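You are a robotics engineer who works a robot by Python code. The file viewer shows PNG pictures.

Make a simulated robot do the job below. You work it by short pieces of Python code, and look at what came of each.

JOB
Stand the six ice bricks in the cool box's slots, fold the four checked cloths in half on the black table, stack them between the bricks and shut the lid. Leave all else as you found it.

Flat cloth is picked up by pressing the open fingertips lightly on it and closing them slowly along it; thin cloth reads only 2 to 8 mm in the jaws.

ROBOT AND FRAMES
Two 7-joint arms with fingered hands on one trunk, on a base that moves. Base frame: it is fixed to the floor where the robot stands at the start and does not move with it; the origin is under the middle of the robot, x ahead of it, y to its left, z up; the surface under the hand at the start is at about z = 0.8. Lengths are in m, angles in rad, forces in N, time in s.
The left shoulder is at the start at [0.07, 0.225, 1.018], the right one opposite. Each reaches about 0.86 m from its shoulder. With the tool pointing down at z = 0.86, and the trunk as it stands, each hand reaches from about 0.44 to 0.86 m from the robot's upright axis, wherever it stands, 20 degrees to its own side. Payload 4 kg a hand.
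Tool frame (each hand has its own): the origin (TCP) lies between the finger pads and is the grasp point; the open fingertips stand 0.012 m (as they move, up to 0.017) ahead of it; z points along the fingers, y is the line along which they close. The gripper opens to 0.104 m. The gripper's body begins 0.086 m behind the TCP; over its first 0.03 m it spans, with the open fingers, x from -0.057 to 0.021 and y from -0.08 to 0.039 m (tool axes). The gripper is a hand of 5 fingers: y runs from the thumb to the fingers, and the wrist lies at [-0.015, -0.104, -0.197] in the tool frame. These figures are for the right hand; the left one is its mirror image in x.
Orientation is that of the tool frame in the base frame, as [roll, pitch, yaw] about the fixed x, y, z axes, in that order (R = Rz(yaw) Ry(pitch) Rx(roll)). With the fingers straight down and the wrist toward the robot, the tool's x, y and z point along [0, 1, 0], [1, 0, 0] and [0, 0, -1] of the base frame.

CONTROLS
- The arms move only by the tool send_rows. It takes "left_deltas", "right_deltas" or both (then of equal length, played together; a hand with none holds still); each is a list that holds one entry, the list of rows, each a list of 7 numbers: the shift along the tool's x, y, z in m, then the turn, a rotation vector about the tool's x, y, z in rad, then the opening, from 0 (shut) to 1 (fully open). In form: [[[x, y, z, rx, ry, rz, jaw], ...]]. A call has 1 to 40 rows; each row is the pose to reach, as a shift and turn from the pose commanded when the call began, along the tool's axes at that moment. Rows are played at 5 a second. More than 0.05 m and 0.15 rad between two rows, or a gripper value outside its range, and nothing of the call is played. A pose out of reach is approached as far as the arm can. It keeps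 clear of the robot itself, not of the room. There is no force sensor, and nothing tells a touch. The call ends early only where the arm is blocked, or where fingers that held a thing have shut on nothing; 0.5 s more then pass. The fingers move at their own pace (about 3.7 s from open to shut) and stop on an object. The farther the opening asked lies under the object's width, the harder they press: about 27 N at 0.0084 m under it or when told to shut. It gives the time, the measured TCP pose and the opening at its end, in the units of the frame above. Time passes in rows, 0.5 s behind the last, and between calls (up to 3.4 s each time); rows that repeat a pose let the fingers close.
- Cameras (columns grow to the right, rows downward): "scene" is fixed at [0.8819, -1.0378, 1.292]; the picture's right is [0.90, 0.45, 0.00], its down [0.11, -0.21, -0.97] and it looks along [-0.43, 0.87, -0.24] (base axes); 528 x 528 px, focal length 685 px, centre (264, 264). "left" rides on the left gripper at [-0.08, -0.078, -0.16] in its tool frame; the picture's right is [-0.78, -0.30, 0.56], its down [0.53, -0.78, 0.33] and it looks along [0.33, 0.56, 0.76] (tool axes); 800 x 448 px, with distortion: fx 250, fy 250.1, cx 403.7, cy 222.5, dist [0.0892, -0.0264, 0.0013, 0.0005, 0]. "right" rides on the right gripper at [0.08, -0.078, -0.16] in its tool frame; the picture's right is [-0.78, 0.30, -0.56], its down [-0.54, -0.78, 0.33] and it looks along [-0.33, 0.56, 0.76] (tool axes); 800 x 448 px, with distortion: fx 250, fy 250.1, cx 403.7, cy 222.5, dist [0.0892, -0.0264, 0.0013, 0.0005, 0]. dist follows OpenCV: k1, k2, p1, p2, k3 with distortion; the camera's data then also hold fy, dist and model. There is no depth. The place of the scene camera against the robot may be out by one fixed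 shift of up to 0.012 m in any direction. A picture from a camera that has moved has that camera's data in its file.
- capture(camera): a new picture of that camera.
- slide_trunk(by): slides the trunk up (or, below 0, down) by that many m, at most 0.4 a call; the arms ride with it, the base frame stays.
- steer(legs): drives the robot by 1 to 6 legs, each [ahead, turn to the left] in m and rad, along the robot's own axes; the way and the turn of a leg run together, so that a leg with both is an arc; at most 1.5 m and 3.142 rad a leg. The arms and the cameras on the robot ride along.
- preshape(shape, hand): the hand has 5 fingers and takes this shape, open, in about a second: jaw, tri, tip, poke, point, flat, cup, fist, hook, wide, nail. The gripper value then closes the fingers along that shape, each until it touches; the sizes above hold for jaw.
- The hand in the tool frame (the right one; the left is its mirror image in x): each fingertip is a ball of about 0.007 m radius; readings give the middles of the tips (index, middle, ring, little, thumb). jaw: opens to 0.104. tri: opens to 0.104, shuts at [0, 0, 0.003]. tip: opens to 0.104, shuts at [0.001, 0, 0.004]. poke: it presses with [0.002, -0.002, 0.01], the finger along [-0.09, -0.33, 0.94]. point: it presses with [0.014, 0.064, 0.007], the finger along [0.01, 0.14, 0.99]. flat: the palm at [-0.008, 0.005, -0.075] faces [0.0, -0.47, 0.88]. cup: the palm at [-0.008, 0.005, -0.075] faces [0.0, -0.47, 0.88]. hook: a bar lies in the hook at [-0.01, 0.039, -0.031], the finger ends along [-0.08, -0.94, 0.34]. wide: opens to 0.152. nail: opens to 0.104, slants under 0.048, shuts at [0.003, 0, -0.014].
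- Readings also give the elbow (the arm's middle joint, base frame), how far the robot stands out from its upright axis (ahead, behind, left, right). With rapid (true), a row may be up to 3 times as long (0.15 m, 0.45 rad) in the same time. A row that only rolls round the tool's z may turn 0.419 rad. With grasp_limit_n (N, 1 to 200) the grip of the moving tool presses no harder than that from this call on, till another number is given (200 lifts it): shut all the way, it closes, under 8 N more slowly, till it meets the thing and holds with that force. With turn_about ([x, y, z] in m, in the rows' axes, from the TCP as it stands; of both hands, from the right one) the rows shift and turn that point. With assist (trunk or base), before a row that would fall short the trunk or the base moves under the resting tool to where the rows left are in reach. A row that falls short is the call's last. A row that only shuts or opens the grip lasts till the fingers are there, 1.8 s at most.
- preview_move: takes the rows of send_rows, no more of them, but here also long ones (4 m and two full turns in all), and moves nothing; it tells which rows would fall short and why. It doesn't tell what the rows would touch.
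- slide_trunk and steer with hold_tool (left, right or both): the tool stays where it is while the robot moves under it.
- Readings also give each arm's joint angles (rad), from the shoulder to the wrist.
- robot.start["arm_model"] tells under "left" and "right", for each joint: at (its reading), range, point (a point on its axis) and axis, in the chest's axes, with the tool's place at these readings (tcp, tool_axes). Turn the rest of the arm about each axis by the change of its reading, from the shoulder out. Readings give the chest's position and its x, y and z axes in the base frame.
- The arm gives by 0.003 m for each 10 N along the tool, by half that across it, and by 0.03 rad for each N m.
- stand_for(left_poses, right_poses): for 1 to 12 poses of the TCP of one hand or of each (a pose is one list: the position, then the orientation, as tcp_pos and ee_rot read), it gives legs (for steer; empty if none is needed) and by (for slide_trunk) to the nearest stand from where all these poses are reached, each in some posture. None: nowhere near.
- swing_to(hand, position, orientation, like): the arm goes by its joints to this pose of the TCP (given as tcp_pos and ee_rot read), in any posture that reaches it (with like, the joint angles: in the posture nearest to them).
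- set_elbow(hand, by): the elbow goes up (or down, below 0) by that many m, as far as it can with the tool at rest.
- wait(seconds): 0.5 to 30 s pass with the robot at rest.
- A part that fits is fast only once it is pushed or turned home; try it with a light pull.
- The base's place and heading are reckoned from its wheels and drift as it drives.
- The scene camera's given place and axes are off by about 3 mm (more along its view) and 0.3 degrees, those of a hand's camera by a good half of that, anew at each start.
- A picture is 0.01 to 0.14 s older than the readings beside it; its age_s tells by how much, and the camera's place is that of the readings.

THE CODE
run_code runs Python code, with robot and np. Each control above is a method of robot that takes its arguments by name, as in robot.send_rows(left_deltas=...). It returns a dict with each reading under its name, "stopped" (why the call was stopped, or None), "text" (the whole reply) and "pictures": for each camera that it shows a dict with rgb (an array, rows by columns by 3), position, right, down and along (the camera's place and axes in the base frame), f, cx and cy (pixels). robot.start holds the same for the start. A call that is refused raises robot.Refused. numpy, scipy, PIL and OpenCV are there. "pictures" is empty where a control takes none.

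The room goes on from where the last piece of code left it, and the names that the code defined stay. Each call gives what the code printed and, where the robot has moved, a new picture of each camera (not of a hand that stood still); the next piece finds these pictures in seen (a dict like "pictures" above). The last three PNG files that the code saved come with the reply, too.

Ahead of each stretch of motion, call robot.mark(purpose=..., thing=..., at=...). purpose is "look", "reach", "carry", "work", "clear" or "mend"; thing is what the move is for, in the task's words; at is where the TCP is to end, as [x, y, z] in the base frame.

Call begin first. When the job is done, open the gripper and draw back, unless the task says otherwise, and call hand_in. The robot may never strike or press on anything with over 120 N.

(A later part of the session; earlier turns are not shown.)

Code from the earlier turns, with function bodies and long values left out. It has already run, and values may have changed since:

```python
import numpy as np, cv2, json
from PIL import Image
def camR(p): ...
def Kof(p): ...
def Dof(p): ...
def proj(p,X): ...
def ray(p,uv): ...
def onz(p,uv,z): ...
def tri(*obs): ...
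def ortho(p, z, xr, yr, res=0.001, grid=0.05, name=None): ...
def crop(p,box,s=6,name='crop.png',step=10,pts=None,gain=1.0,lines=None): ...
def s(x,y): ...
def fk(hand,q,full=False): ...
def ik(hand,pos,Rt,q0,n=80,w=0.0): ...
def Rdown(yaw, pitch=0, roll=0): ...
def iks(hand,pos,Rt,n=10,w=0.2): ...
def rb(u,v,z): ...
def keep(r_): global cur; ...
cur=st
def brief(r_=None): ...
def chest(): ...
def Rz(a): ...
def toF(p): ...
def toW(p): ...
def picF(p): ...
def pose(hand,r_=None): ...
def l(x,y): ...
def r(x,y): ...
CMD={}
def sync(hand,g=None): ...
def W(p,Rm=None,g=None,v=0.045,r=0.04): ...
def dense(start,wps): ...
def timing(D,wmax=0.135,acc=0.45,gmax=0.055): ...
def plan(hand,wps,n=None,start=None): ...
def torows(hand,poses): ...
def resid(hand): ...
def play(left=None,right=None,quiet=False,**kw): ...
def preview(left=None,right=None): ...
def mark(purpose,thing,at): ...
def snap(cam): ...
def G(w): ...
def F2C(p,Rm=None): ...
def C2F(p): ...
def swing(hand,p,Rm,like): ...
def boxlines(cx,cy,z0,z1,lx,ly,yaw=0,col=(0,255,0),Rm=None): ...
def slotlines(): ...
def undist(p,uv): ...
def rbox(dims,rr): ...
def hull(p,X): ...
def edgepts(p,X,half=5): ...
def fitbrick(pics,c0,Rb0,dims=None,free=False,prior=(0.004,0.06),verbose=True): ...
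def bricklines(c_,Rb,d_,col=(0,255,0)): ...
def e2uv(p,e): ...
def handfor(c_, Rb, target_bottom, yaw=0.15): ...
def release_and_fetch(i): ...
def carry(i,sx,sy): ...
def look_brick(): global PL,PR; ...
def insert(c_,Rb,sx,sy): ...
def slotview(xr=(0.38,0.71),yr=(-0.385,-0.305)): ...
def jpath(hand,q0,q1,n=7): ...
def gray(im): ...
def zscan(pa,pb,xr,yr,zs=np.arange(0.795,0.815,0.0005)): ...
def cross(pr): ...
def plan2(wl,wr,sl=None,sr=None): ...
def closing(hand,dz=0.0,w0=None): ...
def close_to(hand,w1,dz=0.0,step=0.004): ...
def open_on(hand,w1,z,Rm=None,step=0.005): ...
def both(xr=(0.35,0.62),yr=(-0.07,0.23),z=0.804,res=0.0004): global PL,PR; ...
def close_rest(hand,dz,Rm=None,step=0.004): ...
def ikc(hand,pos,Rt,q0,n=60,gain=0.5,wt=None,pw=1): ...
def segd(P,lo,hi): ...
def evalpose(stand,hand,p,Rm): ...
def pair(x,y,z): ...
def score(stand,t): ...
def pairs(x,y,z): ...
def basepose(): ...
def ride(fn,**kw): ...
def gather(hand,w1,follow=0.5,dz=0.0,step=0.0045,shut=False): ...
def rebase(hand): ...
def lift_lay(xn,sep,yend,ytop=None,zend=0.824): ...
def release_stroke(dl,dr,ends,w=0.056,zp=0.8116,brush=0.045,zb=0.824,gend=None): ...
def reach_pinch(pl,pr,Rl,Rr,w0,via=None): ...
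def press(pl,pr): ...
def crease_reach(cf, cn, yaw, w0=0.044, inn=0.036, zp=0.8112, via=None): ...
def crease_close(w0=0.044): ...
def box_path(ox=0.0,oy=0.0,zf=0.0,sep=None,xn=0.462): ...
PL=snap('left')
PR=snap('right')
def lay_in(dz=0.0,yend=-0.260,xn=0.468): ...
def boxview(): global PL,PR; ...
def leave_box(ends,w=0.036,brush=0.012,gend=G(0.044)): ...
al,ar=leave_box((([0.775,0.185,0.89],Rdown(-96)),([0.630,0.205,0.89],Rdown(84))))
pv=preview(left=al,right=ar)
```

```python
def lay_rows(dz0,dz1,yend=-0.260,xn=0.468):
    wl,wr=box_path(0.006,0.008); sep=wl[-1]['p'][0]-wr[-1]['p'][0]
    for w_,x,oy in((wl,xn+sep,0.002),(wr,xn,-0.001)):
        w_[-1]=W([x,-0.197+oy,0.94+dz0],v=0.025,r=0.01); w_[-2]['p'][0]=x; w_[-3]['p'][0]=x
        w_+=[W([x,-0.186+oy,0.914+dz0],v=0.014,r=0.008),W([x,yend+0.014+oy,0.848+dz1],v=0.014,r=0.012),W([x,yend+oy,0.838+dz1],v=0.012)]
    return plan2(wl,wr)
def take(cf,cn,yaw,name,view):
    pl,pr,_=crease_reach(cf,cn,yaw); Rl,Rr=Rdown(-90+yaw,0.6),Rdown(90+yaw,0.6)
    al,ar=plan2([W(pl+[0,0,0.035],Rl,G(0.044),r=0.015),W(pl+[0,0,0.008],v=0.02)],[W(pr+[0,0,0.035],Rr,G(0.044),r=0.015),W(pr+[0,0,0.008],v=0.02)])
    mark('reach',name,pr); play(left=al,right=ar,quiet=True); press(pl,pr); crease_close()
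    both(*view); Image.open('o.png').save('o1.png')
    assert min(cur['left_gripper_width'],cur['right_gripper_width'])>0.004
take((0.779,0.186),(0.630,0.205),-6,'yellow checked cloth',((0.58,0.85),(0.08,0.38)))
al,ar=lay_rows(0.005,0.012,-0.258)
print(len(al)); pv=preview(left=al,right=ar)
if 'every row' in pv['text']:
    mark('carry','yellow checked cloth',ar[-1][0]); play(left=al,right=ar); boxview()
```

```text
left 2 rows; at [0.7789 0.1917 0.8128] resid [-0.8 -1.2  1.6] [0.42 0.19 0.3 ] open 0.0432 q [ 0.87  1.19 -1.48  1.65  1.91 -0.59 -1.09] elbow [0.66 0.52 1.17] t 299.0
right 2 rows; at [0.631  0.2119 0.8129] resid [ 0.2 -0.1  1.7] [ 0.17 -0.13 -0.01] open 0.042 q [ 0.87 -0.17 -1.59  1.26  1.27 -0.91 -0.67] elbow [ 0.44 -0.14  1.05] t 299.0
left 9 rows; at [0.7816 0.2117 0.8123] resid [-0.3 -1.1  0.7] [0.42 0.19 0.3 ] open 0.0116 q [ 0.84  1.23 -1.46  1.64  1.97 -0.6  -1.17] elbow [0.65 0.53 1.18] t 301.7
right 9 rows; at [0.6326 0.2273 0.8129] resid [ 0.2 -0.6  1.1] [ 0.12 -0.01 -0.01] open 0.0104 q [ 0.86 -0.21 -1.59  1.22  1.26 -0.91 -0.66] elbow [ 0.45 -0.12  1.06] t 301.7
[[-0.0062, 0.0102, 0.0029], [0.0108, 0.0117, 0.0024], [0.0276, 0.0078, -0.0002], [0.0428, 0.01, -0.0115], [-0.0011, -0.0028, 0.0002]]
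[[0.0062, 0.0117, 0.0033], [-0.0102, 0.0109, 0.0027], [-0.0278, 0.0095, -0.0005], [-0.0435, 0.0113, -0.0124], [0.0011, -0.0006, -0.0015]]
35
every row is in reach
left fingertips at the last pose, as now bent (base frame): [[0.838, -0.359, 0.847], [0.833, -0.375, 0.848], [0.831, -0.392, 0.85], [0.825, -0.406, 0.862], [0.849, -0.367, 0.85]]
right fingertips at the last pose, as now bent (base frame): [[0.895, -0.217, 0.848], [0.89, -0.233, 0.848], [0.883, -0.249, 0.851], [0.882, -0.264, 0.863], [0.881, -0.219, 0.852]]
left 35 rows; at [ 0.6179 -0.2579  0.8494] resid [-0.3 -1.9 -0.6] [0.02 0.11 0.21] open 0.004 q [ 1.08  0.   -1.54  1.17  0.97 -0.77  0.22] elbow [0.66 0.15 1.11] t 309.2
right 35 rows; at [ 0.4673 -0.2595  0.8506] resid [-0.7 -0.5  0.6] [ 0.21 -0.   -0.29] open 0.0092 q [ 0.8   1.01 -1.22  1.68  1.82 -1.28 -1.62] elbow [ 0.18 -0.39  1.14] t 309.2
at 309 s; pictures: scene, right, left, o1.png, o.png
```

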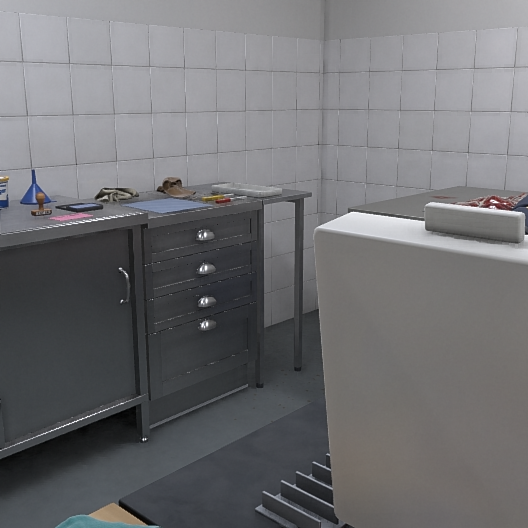

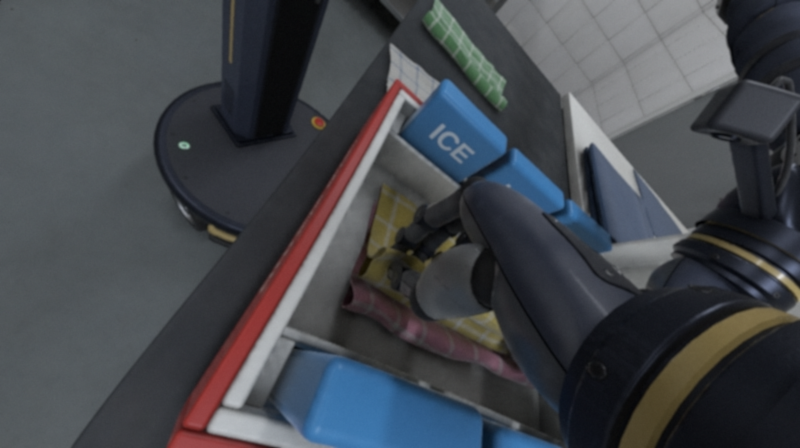

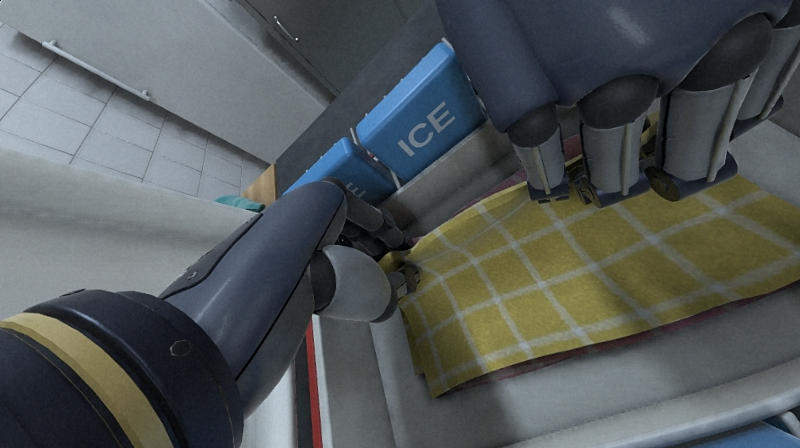

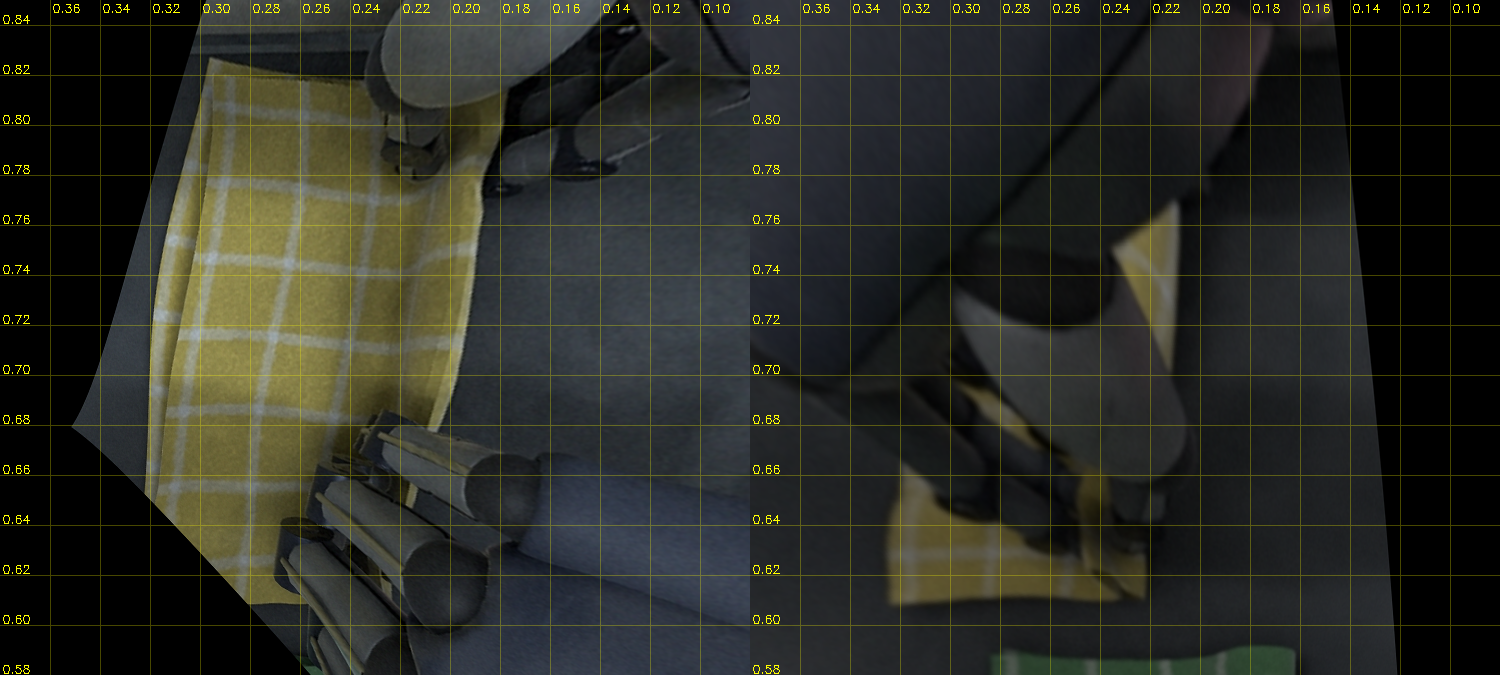

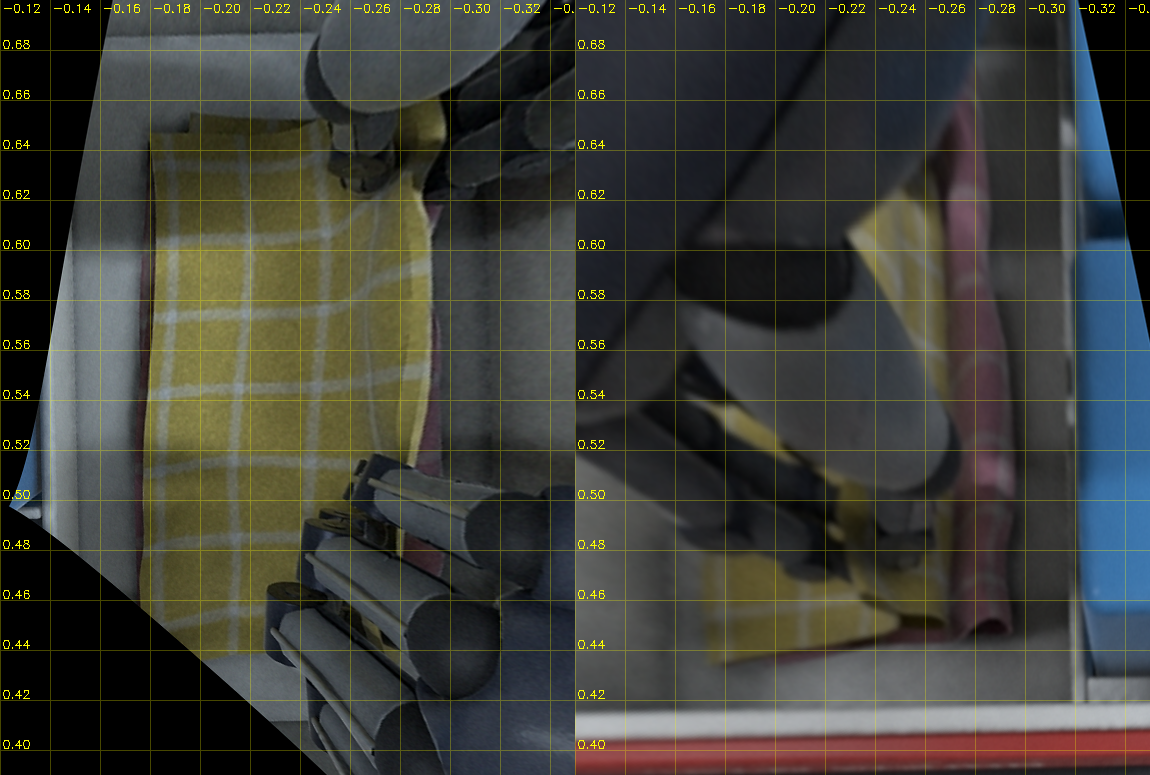

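```python
al,ar=leave_box((([0.555,0.160,0.89],Rdown(-94)),([0.402,0.170,0.89],Rdown(86))),w=0.030,brush=0.022)
pv=preview(left=al,right=ar)
if 'every row' in pv['text']:
    mark('clear','yellow checked cloth',[0.468,-0.22,0.965])
    k=next(i for i,q in enumerate(ar) if q[0][2]>0.945)+1
    play(left=al[:k],right=ar[:k],quiet=True); boxview(); Image.open('o.png').save('o1.png')
    mark('reach','green checked cloth',[0.402,0.178,0.812])
    play(left=al[k:],right=ar[k:])
    both(xr=(0.35,0.62),yr=(0.03,0.33),z=0.812)
```

```text
every row is in reach
left fingertips at the last pose, as now bent (base frame): [[1.257, -0.401, 0.887], [1.254, -0.419, 0.888], [1.252, -0.436, 0.891], [1.245, -0.448, 0.903], [1.266, -0.411, 0.891]]
right fingertips at the last pose, as now bent (base frame): [[1.327, -0.264, 0.887], [1.32, -0.279, 0.889], [1.311, -0.294, 0.891], [1.308, -0.309, 0.903], [1.313, -0.263, 0.892]]
left 11 rows; at [0.555  0.1589 0.8907] resid [-0.  -1.1  0.7] [0.11 0.28 0.08] open 0.0424 q [ 0.83  1.32 -1.65  2.49  0.61 -0.64  0.3 ] elbow [0.64 0.55 1.19] t 316.7
right 11 rows; at [0.4018 0.1697 0.8911] resid [-0.2 -0.3  1.1] [-0.21  0.01  0.22] open 0.042 q [ 0.67  0.22 -1.64  2.25  0.77 -1.25 -0.11] elbow [ 0.34 -0.23  1.01] t 316.7
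at 317 s; pictures: scene, right, left, o1.png, o.png
```

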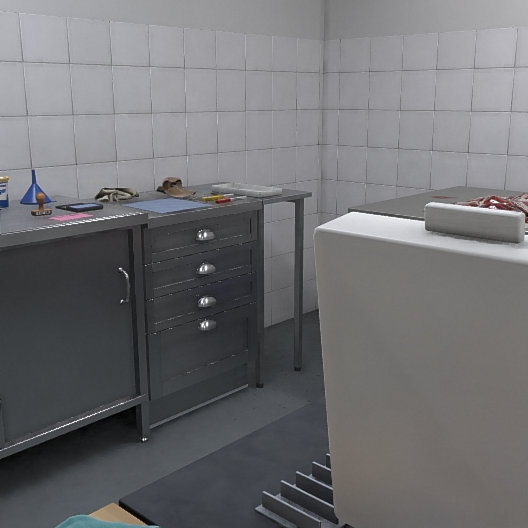

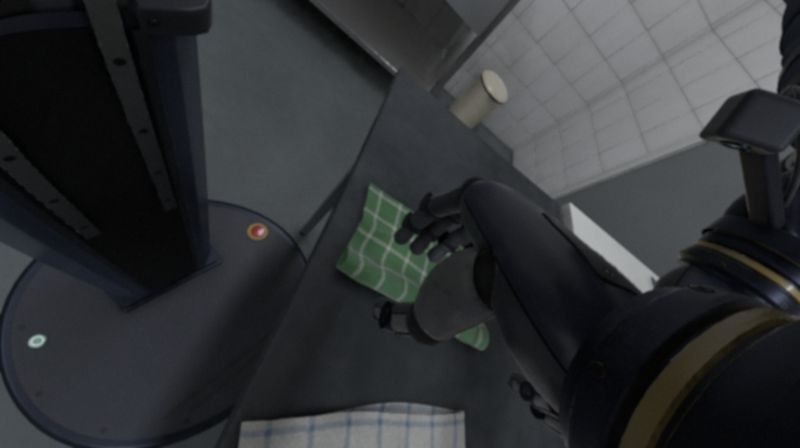

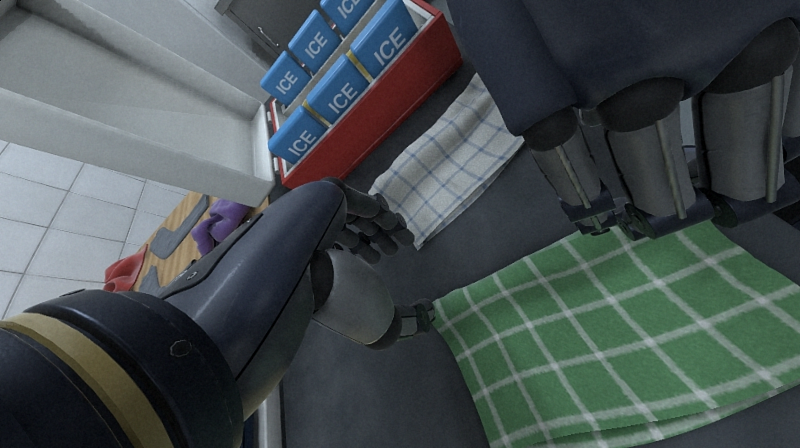

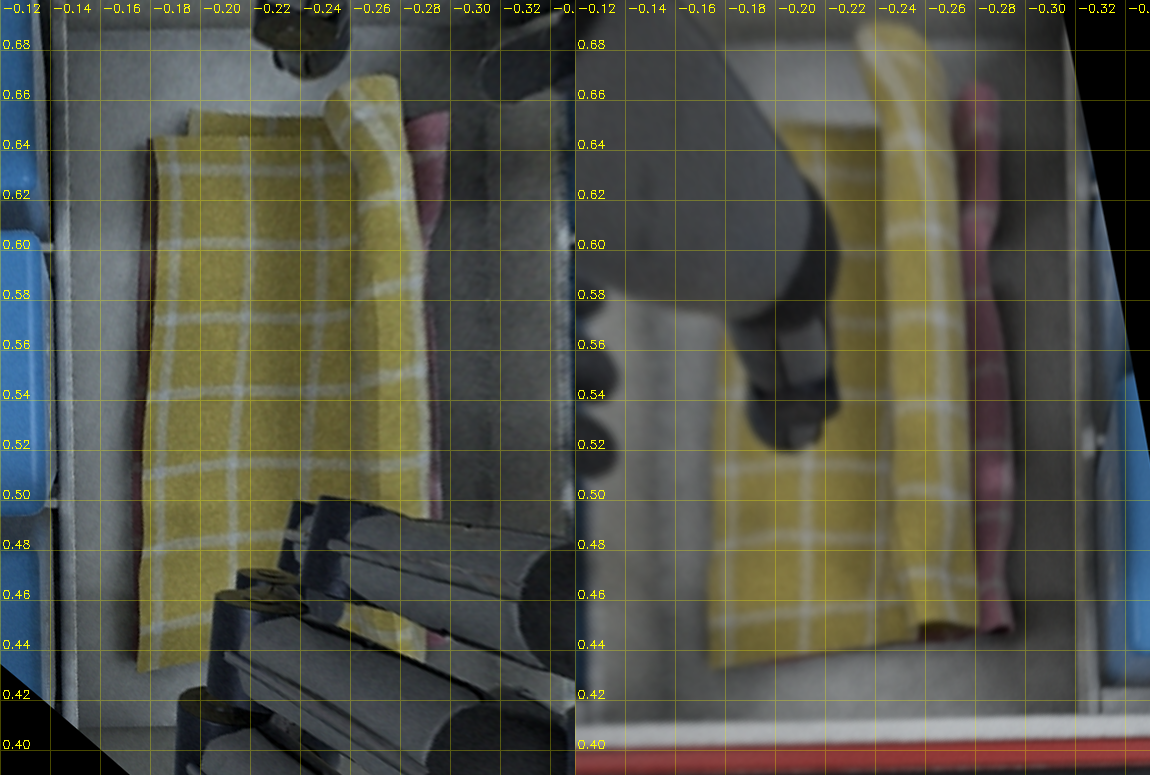

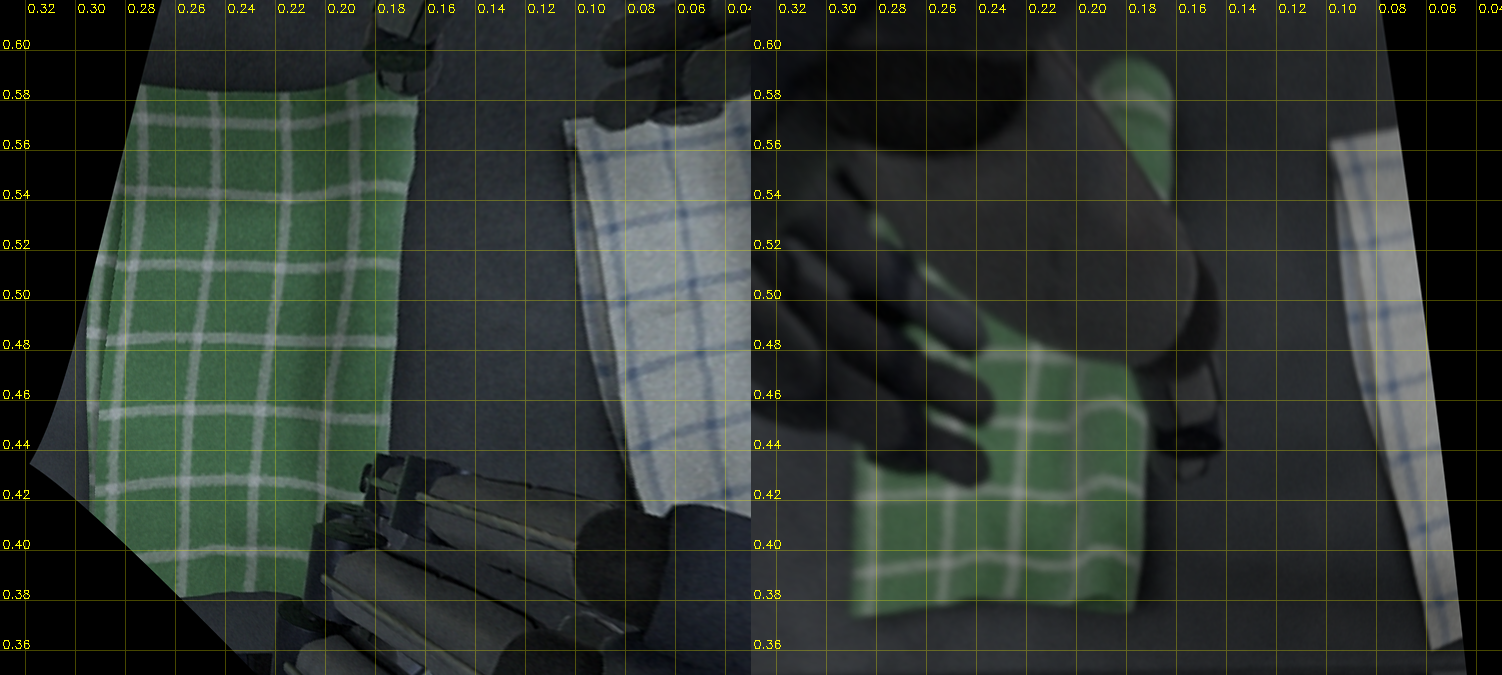

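```python
take((0.555,0.164),(0.402,0.174),-4,'green checked cloth',((0.35,0.62),(0.03,0.33)))
def lay_rows(dz0,dz1,yend=-0.260,xn=0.468,via=None):
    wl,wr=via or box_path(0.006,0.008); sep=wl[-1]['p'][0]-wr[-1]['p'][0]
    for w_,x,oy in((wl,xn+sep,0.002),(wr,xn,-0.001)):
        w_[-1]=W([x,-0.197+oy,0.94+dz0],v=0.025,r=0.01); w_[-2]['p'][0]=x; w_[-3]['p'][0]=x
        w_+=[W([x,-0.186+oy,0.914+dz0],v=0.014,r=0.008),W([x,yend+0.028+oy,0.850+dz1],v=0.014,r=0.012),W([x,yend+oy,0.838+dz1],v=0.010)]
    return plan2(wl,wr)
wl,wr=box_path(0.006,0.008)
for w_ in(wl,wr):
    w_[0]['p']+=[0.005,-0.02,0]; w_[1]['p']+=[0.04,-0.10,0]; w_[2]['p'][1]=-0.03
al,ar=lay_rows(0.008,0.013,-0.274,via=(wl,wr))
print(len(al)); pv=preview(left=al,right=ar)
if 'every row' in pv['text']:
    mark('carry','green checked cloth',ar[-1][0]); play(left=al,right=ar); boxview()
```

```text
left 2 rows; at [0.5552 0.1702 0.8127] resid [-0.2 -0.8  1.5] [ 0.01  0.17 -0.03] open 0.0432 q [ 0.64  1.24 -1.67  2.28  0.39 -0.47  0.35] elbow [0.63 0.54 1.16] t 318.6
right 2 rows; at [0.4021 0.1811 0.8133] resid [-0.4  0.1  2.1] [ 0.01 -0.    0.11] open 0.042 q [ 0.58  0.25 -1.72  2.05  0.69 -1.05 -0.24] elbow [ 0.32 -0.22  0.99] t 318.6
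left 9 rows; at [0.557  0.1909 0.8119] resid [ 0.1 -0.1  0.3] [ 0.01  0.29 -0.03] open 0.0116 q [ 0.63  1.31 -1.69  2.28  0.39 -0.4   0.32] elbow [0.63 0.55 1.18] t 321.1
right 9 rows; at [0.4037 0.1967 0.8134] resid [ 0.1 -0.2  1.6] [-0.11  0.01  0.11] open 0.01 q [ 0.57  0.2  -1.73  2.02  0.67 -1.06 -0.22] elbow [ 0.32 -0.21  0.98] t 321.1
[[-0.0046, 0.012, 0.0032], [0.01, 0.0109, 0.002], [0.0288, 0.0093, -0.0003], [0.0436, 0.0104, -0.0124], [-0.0004, -0.0024, -0.0013]]
[[0.0063, 0.0115, 0.0025], [-0.0114, 0.0099, 0.0031], [-0.0275, 0.0092, 0.0001], [-0.0436, 0.0116, -0.0115], [0.0019, -0.0026, 0.0005]]
33
every row is in reach
left fingertips at the last pose, as now bent (base frame): [[0.82, -0.359, 0.846], [0.817, -0.375, 0.848], [0.815, -0.392, 0.85], [0.81, -0.406, 0.862], [0.833, -0.367, 0.851]]
right fingertips at the last pose, as now bent (base frame): [[0.879, -0.213, 0.849], [0.873, -0.229, 0.849], [0.868, -0.245, 0.851], [0.866, -0.26, 0.864], [0.864, -0.213, 0.852]]
left 33 rows; at [ 0.6224 -0.2722  0.8494] resid [ 1.  -0.2 -1.6] [-0.09  0.11 -0.08] open 0.0064 q [ 1.12 -0.04 -1.6   1.08  1.06 -0.72  0.18] elbow [0.66 0.13 1.12] t 328.3
right 33 rows; at [ 0.467  -0.2754  0.8518] resid [-1.  -0.4  0.8] [-0.09  0.   -0.11] open 0.0032 q [ 0.7   0.99 -1.05  1.64  1.77 -1.38 -1.65] elbow [ 0.18 -0.38  1.12] t 328.3
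at 328 s; pictures: scene, right, left, o1.png, o.png
```

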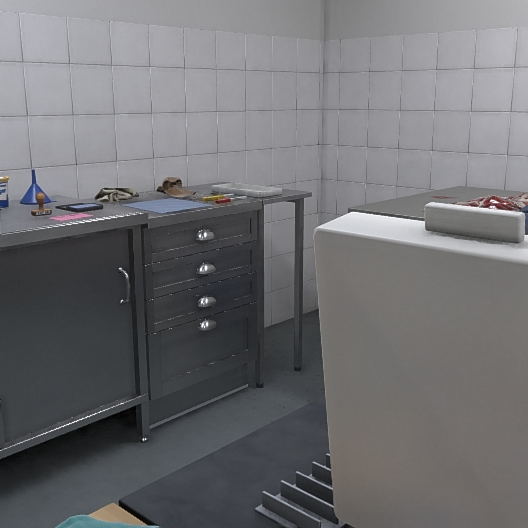

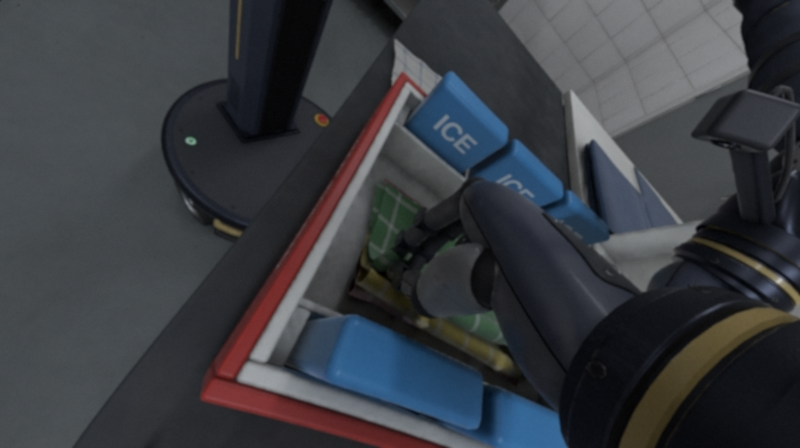

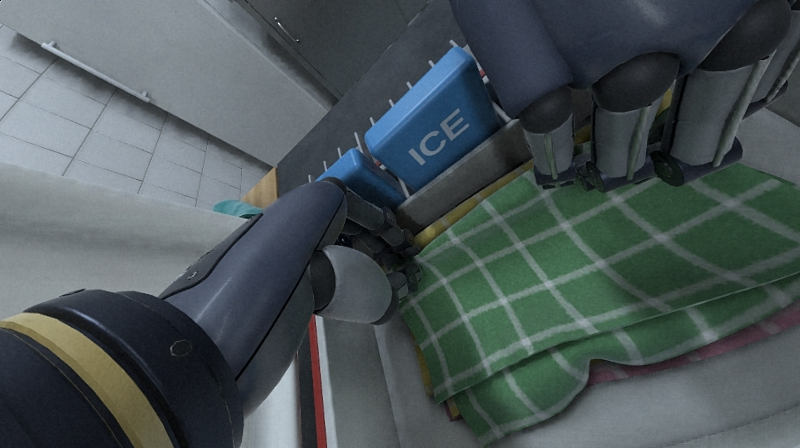

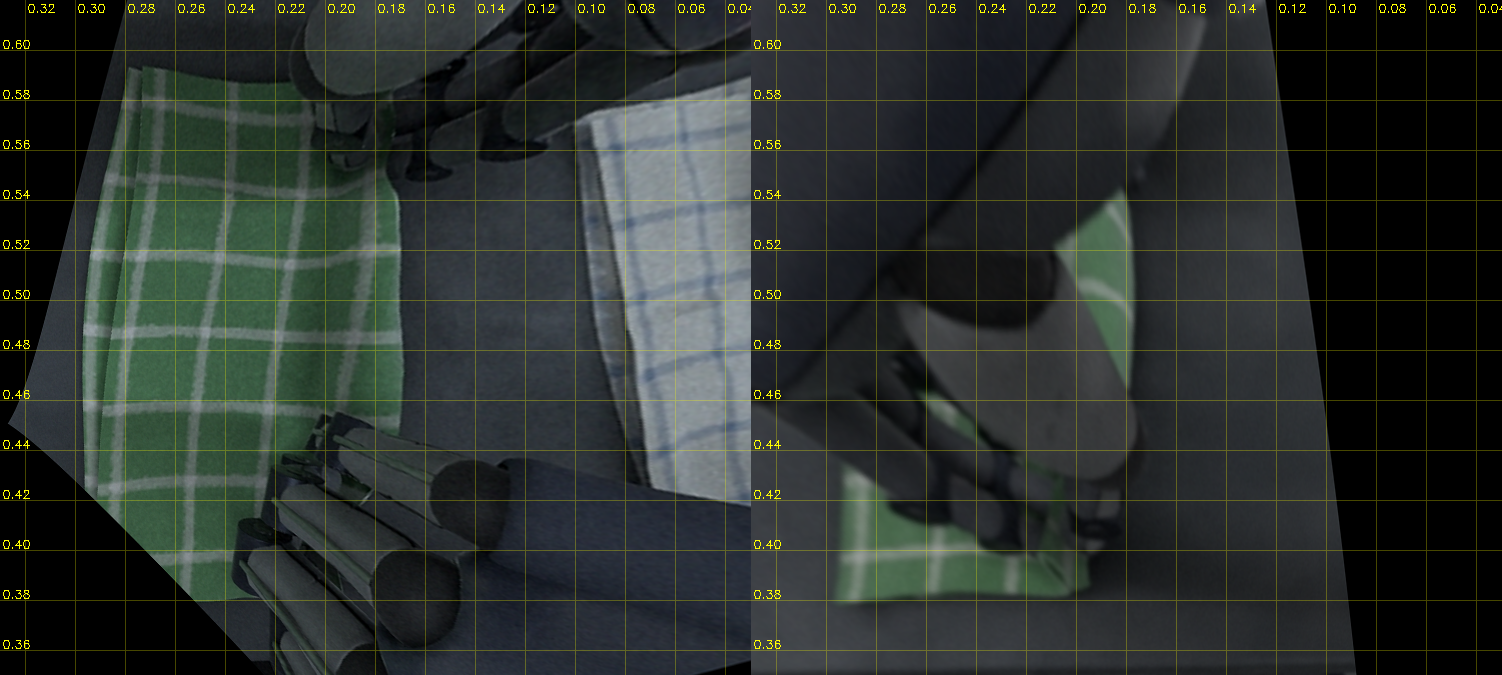

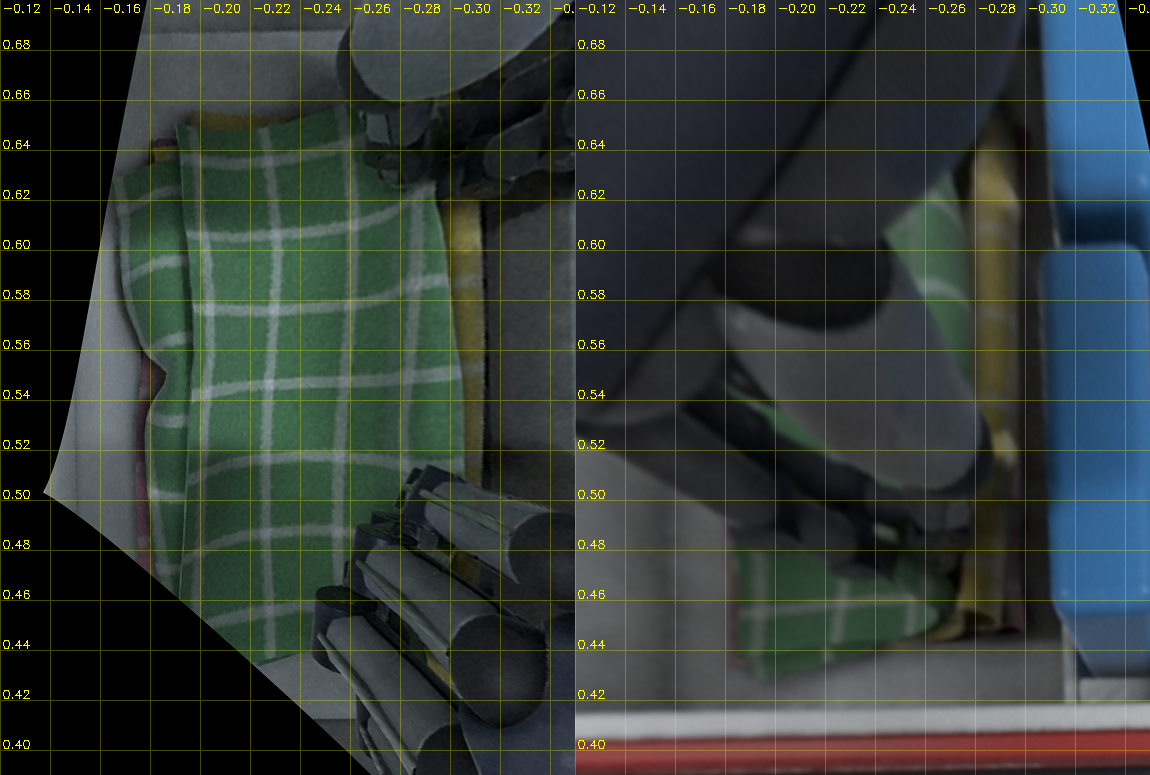

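```python
boxview()
PS=snap('scene')
Image.fromarray(PS['rgb']).resize((1056,1056),Image.LANCZOS).save('s.png')
Image.fromarray(np.vstack([PL['rgb'],PR['rgb']])).save('h.png')
for h in('left','right'): print(h,pose(h)[0],np.round(cur[h+'_joint angles'],2),cur[h+'_gripper_width'], np.round(toF(cur[h+'_elbow']),2))
```

```text
left [ 0.6224 -0.2722  0.8494] [ 1.12 -0.04 -1.6   1.08  1.06 -0.72  0.18] 0.0064 [0.66 0.13 1.12]
right [ 0.467  -0.2754  0.8518] [ 0.7   0.99 -1.05  1.64  1.77 -1.38 -1.65] 0.0032 [ 0.18 -0.38  1.12]
at 329 s; pictures: o.png, s.png, h.png
```

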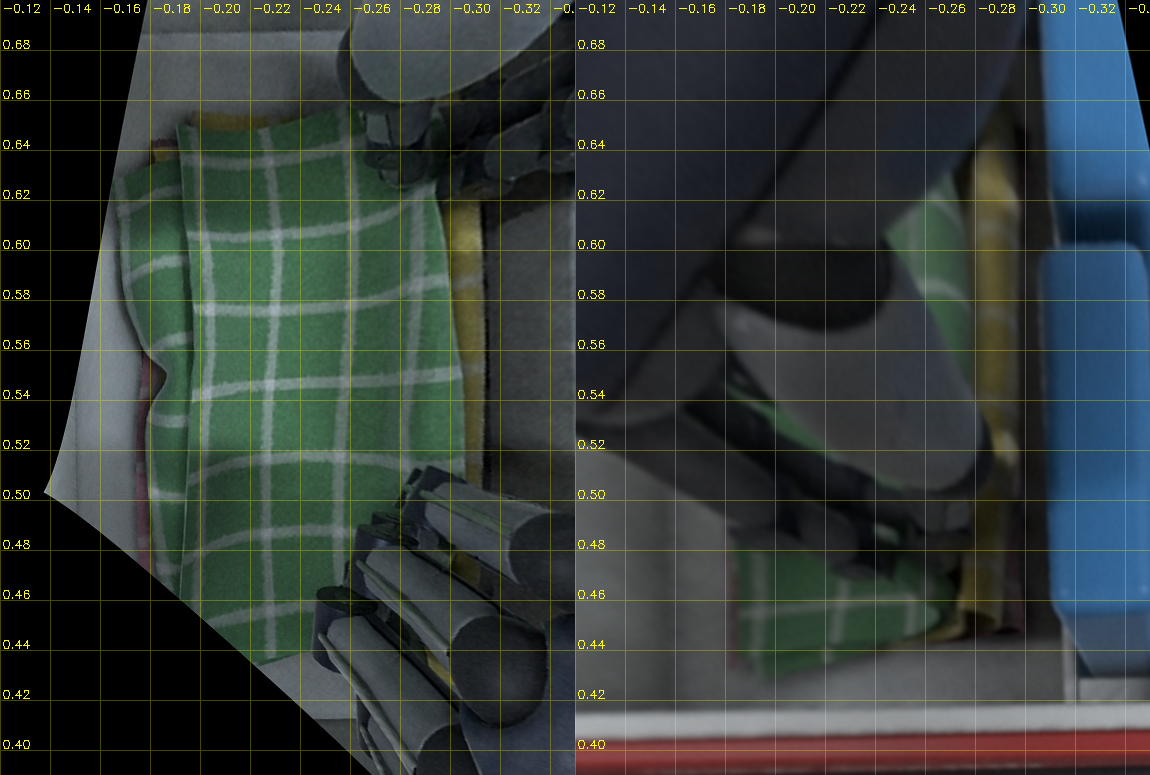

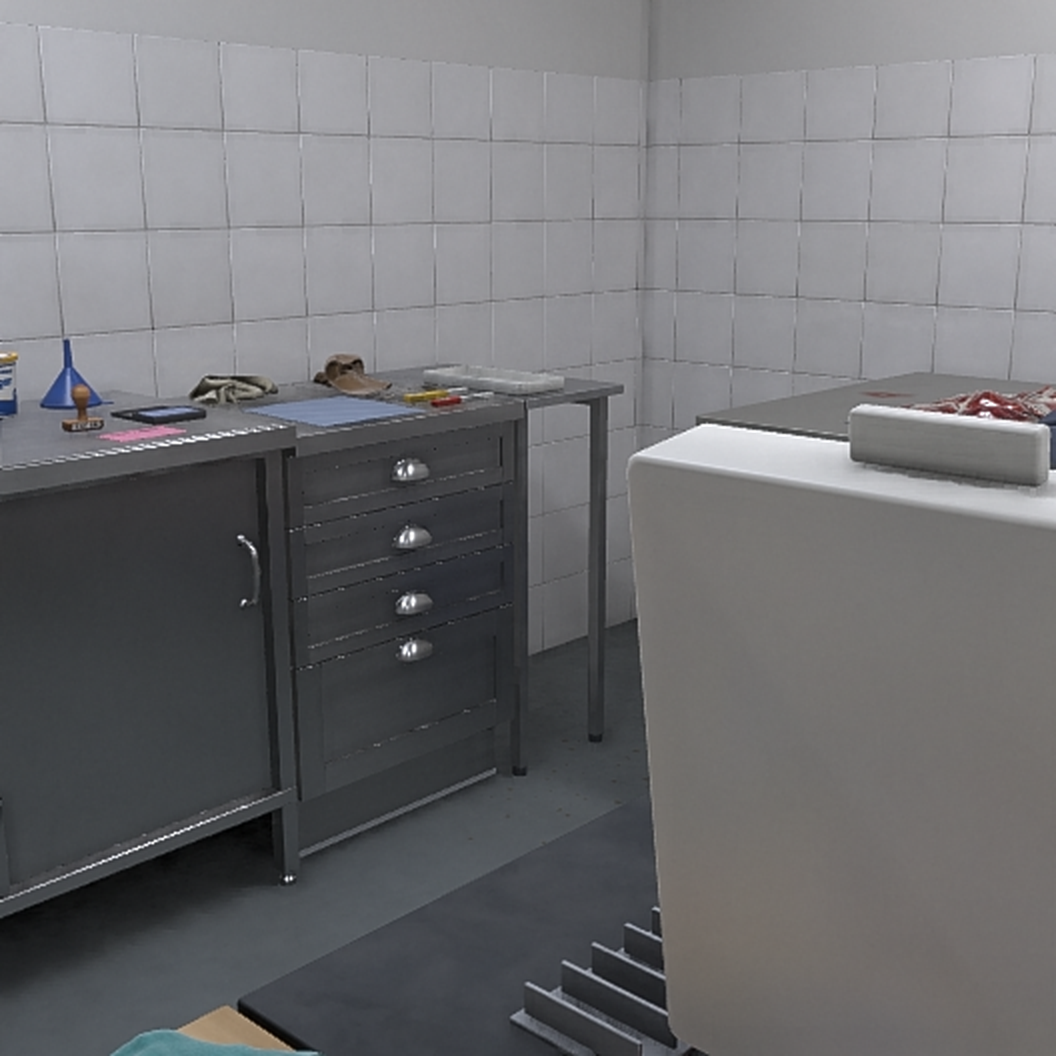

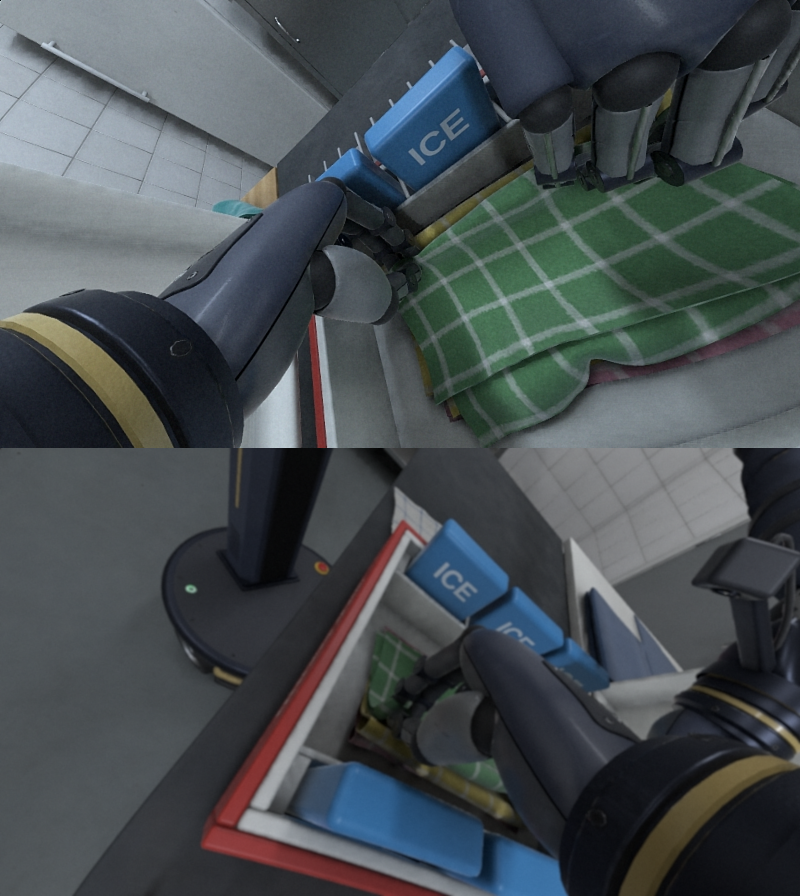

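```python
p,Rm,g=CMD['left']; print(p,g,resid('left'))
Rp=Rdown(-90,8)
mark('work','green checked cloth',[p[0],p[1]+0.011,0.838])
rebase('left')
p=CMD['left'][0].copy()
al=plan('left',[W([p[0],p[1],0.8385],Rp,v=0.006)])
print(len(al)); play(left=al)
print(resid('left'), cur['left_fingertips'])
```

```text
[ 0.6214 -0.272   0.851 ] 0.0 (array([ 1. , -0.2, -1.6]), array([-0.09,  0.11, -0.08]))
3
left 3 rows; at [ 0.6219 -0.2716  0.8388] resid [-0.5  0.6  0.3] [ 0.29 -0.   -0.08] open 0.0064 q [ 1.05  0.02 -1.59  1.15  0.93 -0.57  0.25] elbow [0.66 0.16 1.1 ] t 329.6
(array([-0.5,  0.6,  0.3]), array([ 0.29, -0.  , -0.08])) [[-0.0071, 0.0113, 0.0043], [0.0101, 0.0088, 0.0033], [0.0279, 0.0039, 0.0], [0.0418, 0.0056, -0.012], [-0.0027, -0.0018, 0.0001]]
at 330 s; pictures: scene, left
```

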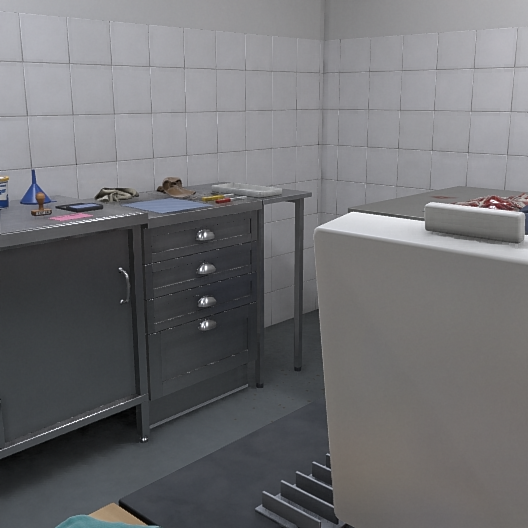

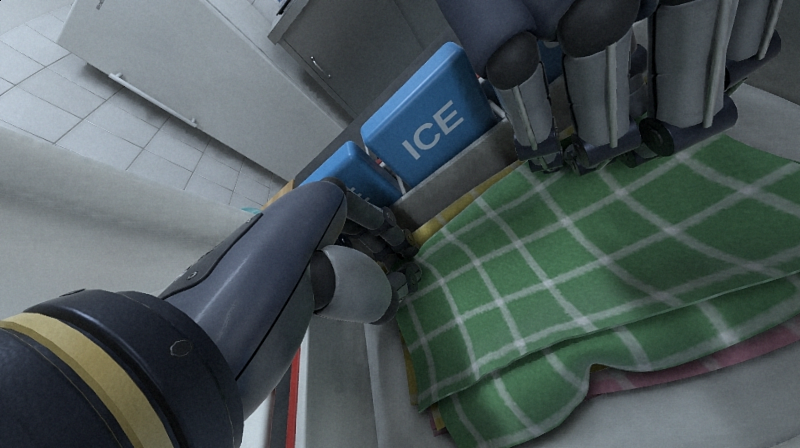

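```python
p,Rm,g=CMD['left']; p=p.copy()
al=[]
for w in (0.012,0.016,0.020,0.024,0.028):
    al.append((np.array([p[0]-0.0004*(w/0.004),p[1]+(w-0.006)/2*1.1,0.8380]),Rm,G(w)))
play(left=al); print(cur['left_fingertips'])
PL=snap('left'); ortho(PL,0.826,(0.39,0.70),(-0.35,-0.12),0.0004,0.02,'o.png');
```

```text
left 5 rows; at [ 0.6198 -0.2601  0.8384] resid [0.2 0.  0.4] [ 0.29 -0.   -0.08] open 0.028 q [ 1.04  0.06 -1.59  1.22  0.88 -0.59  0.28] elbow [0.67 0.17 1.1 ] t 330.9
[[-0.0058, 0.0216, 0.0039], [0.0111, 0.0213, 0.0036], [0.028, 0.0208, 0.0], [0.0424, 0.0233, -0.0115], [0.0004, -0.0211, 0.0033]]
at 331 s; pictures: scene, left, o.png
```

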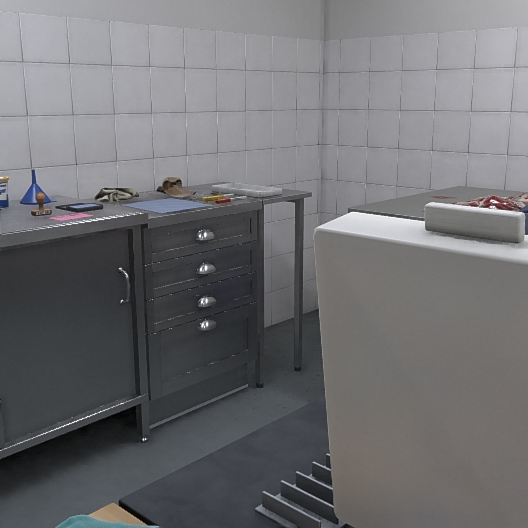

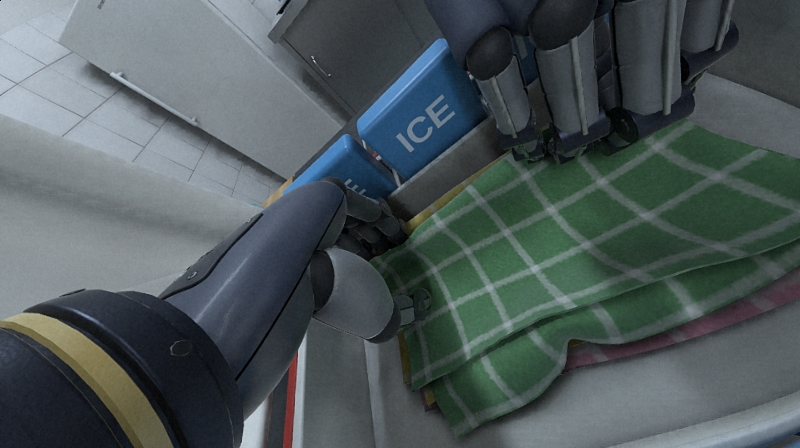

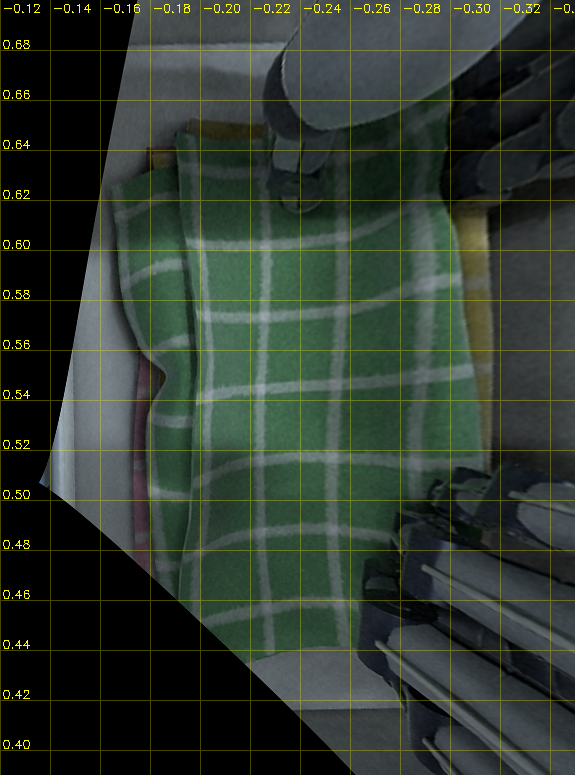

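```python
p,Rm,g=CMD['left']; p=p.copy()
for z in (0.8348,0.833,0.8315):
    play(left=[(np.array([p[0],p[1],z]),Rm,g)]); print(cur['left_fingertips'][-1])
    if resid('left')[0][2]>0.85: break
```

```text
left 1 rows; at [ 0.6193 -0.2598  0.8348] resid [-0.3  0.3  0. ] [ 0.29  0.11 -0.14] open 0.028 q [ 1.04  0.06 -1.59  1.21  0.88 -0.58  0.28] elbow [0.66 0.17 1.1 ] t 331.4
[0.0004, -0.0211, 0.0033]
left 1 rows; at [ 0.6195 -0.2599  0.833 ] resid [-0.1  0.2  0. ] [ 0.29  0.11 -0.14] open 0.028 q [ 1.03  0.06 -1.59  1.2   0.88 -0.58  0.28] elbow [0.66 0.17 1.09] t 332.0
[0.0004, -0.0211, 0.0033]
left 1 rows; at [ 0.6196 -0.26    0.8327] resid [-0.1  0.1  1.2] [ 0.29  0.11 -0.14] open 0.028 q [ 1.03  0.06 -1.59  1.2   0.88 -0.58  0.27] elbow [0.66 0.17 1.09] t 332.3
[0.0004, -0.0211, 0.0033]
at 332 s; pictures: scene, left
```

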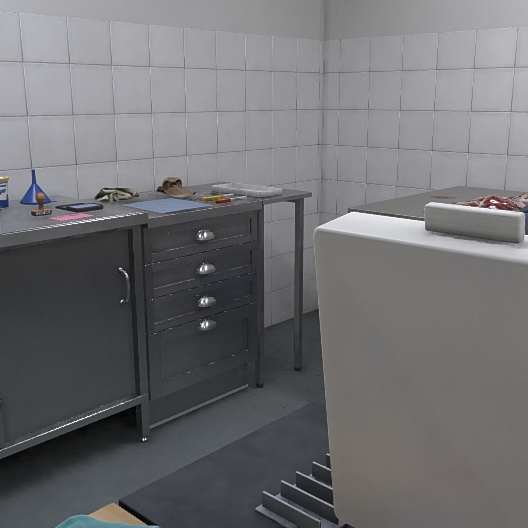

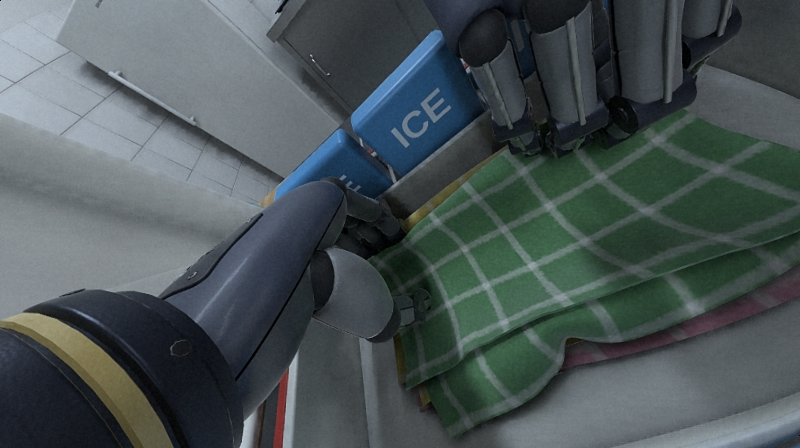

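```python
p,Rm,g=CMD['left']; p=p.copy()
al=[(np.array([p[0]-0.0006*k,p[1]+0.002*k,p[2]+0.00028*k]),Rm,G(0.028+0.004*k)) for k in range(1,6)]
play(left=al); print(cur['left_fingertips'][-1])
PL=snap('left'); ortho(PL,0.822,(0.39,0.70),(-0.35,-0.12),0.0004,0.02,'o.png');
```

```text
left 5 rows; at [ 0.6158 -0.2504  0.8341] resid [-0.8 -0.3  1.2] [ 0.4   0.11 -0.14] open 0.0504 q [ 1.02  0.09 -1.58  1.26  0.84 -0.6   0.31] elbow [0.67 0.18 1.09] t 333.7
[0.0001, -0.0359, 0.0027]
at 334 s; pictures: scene, left, o.png
```

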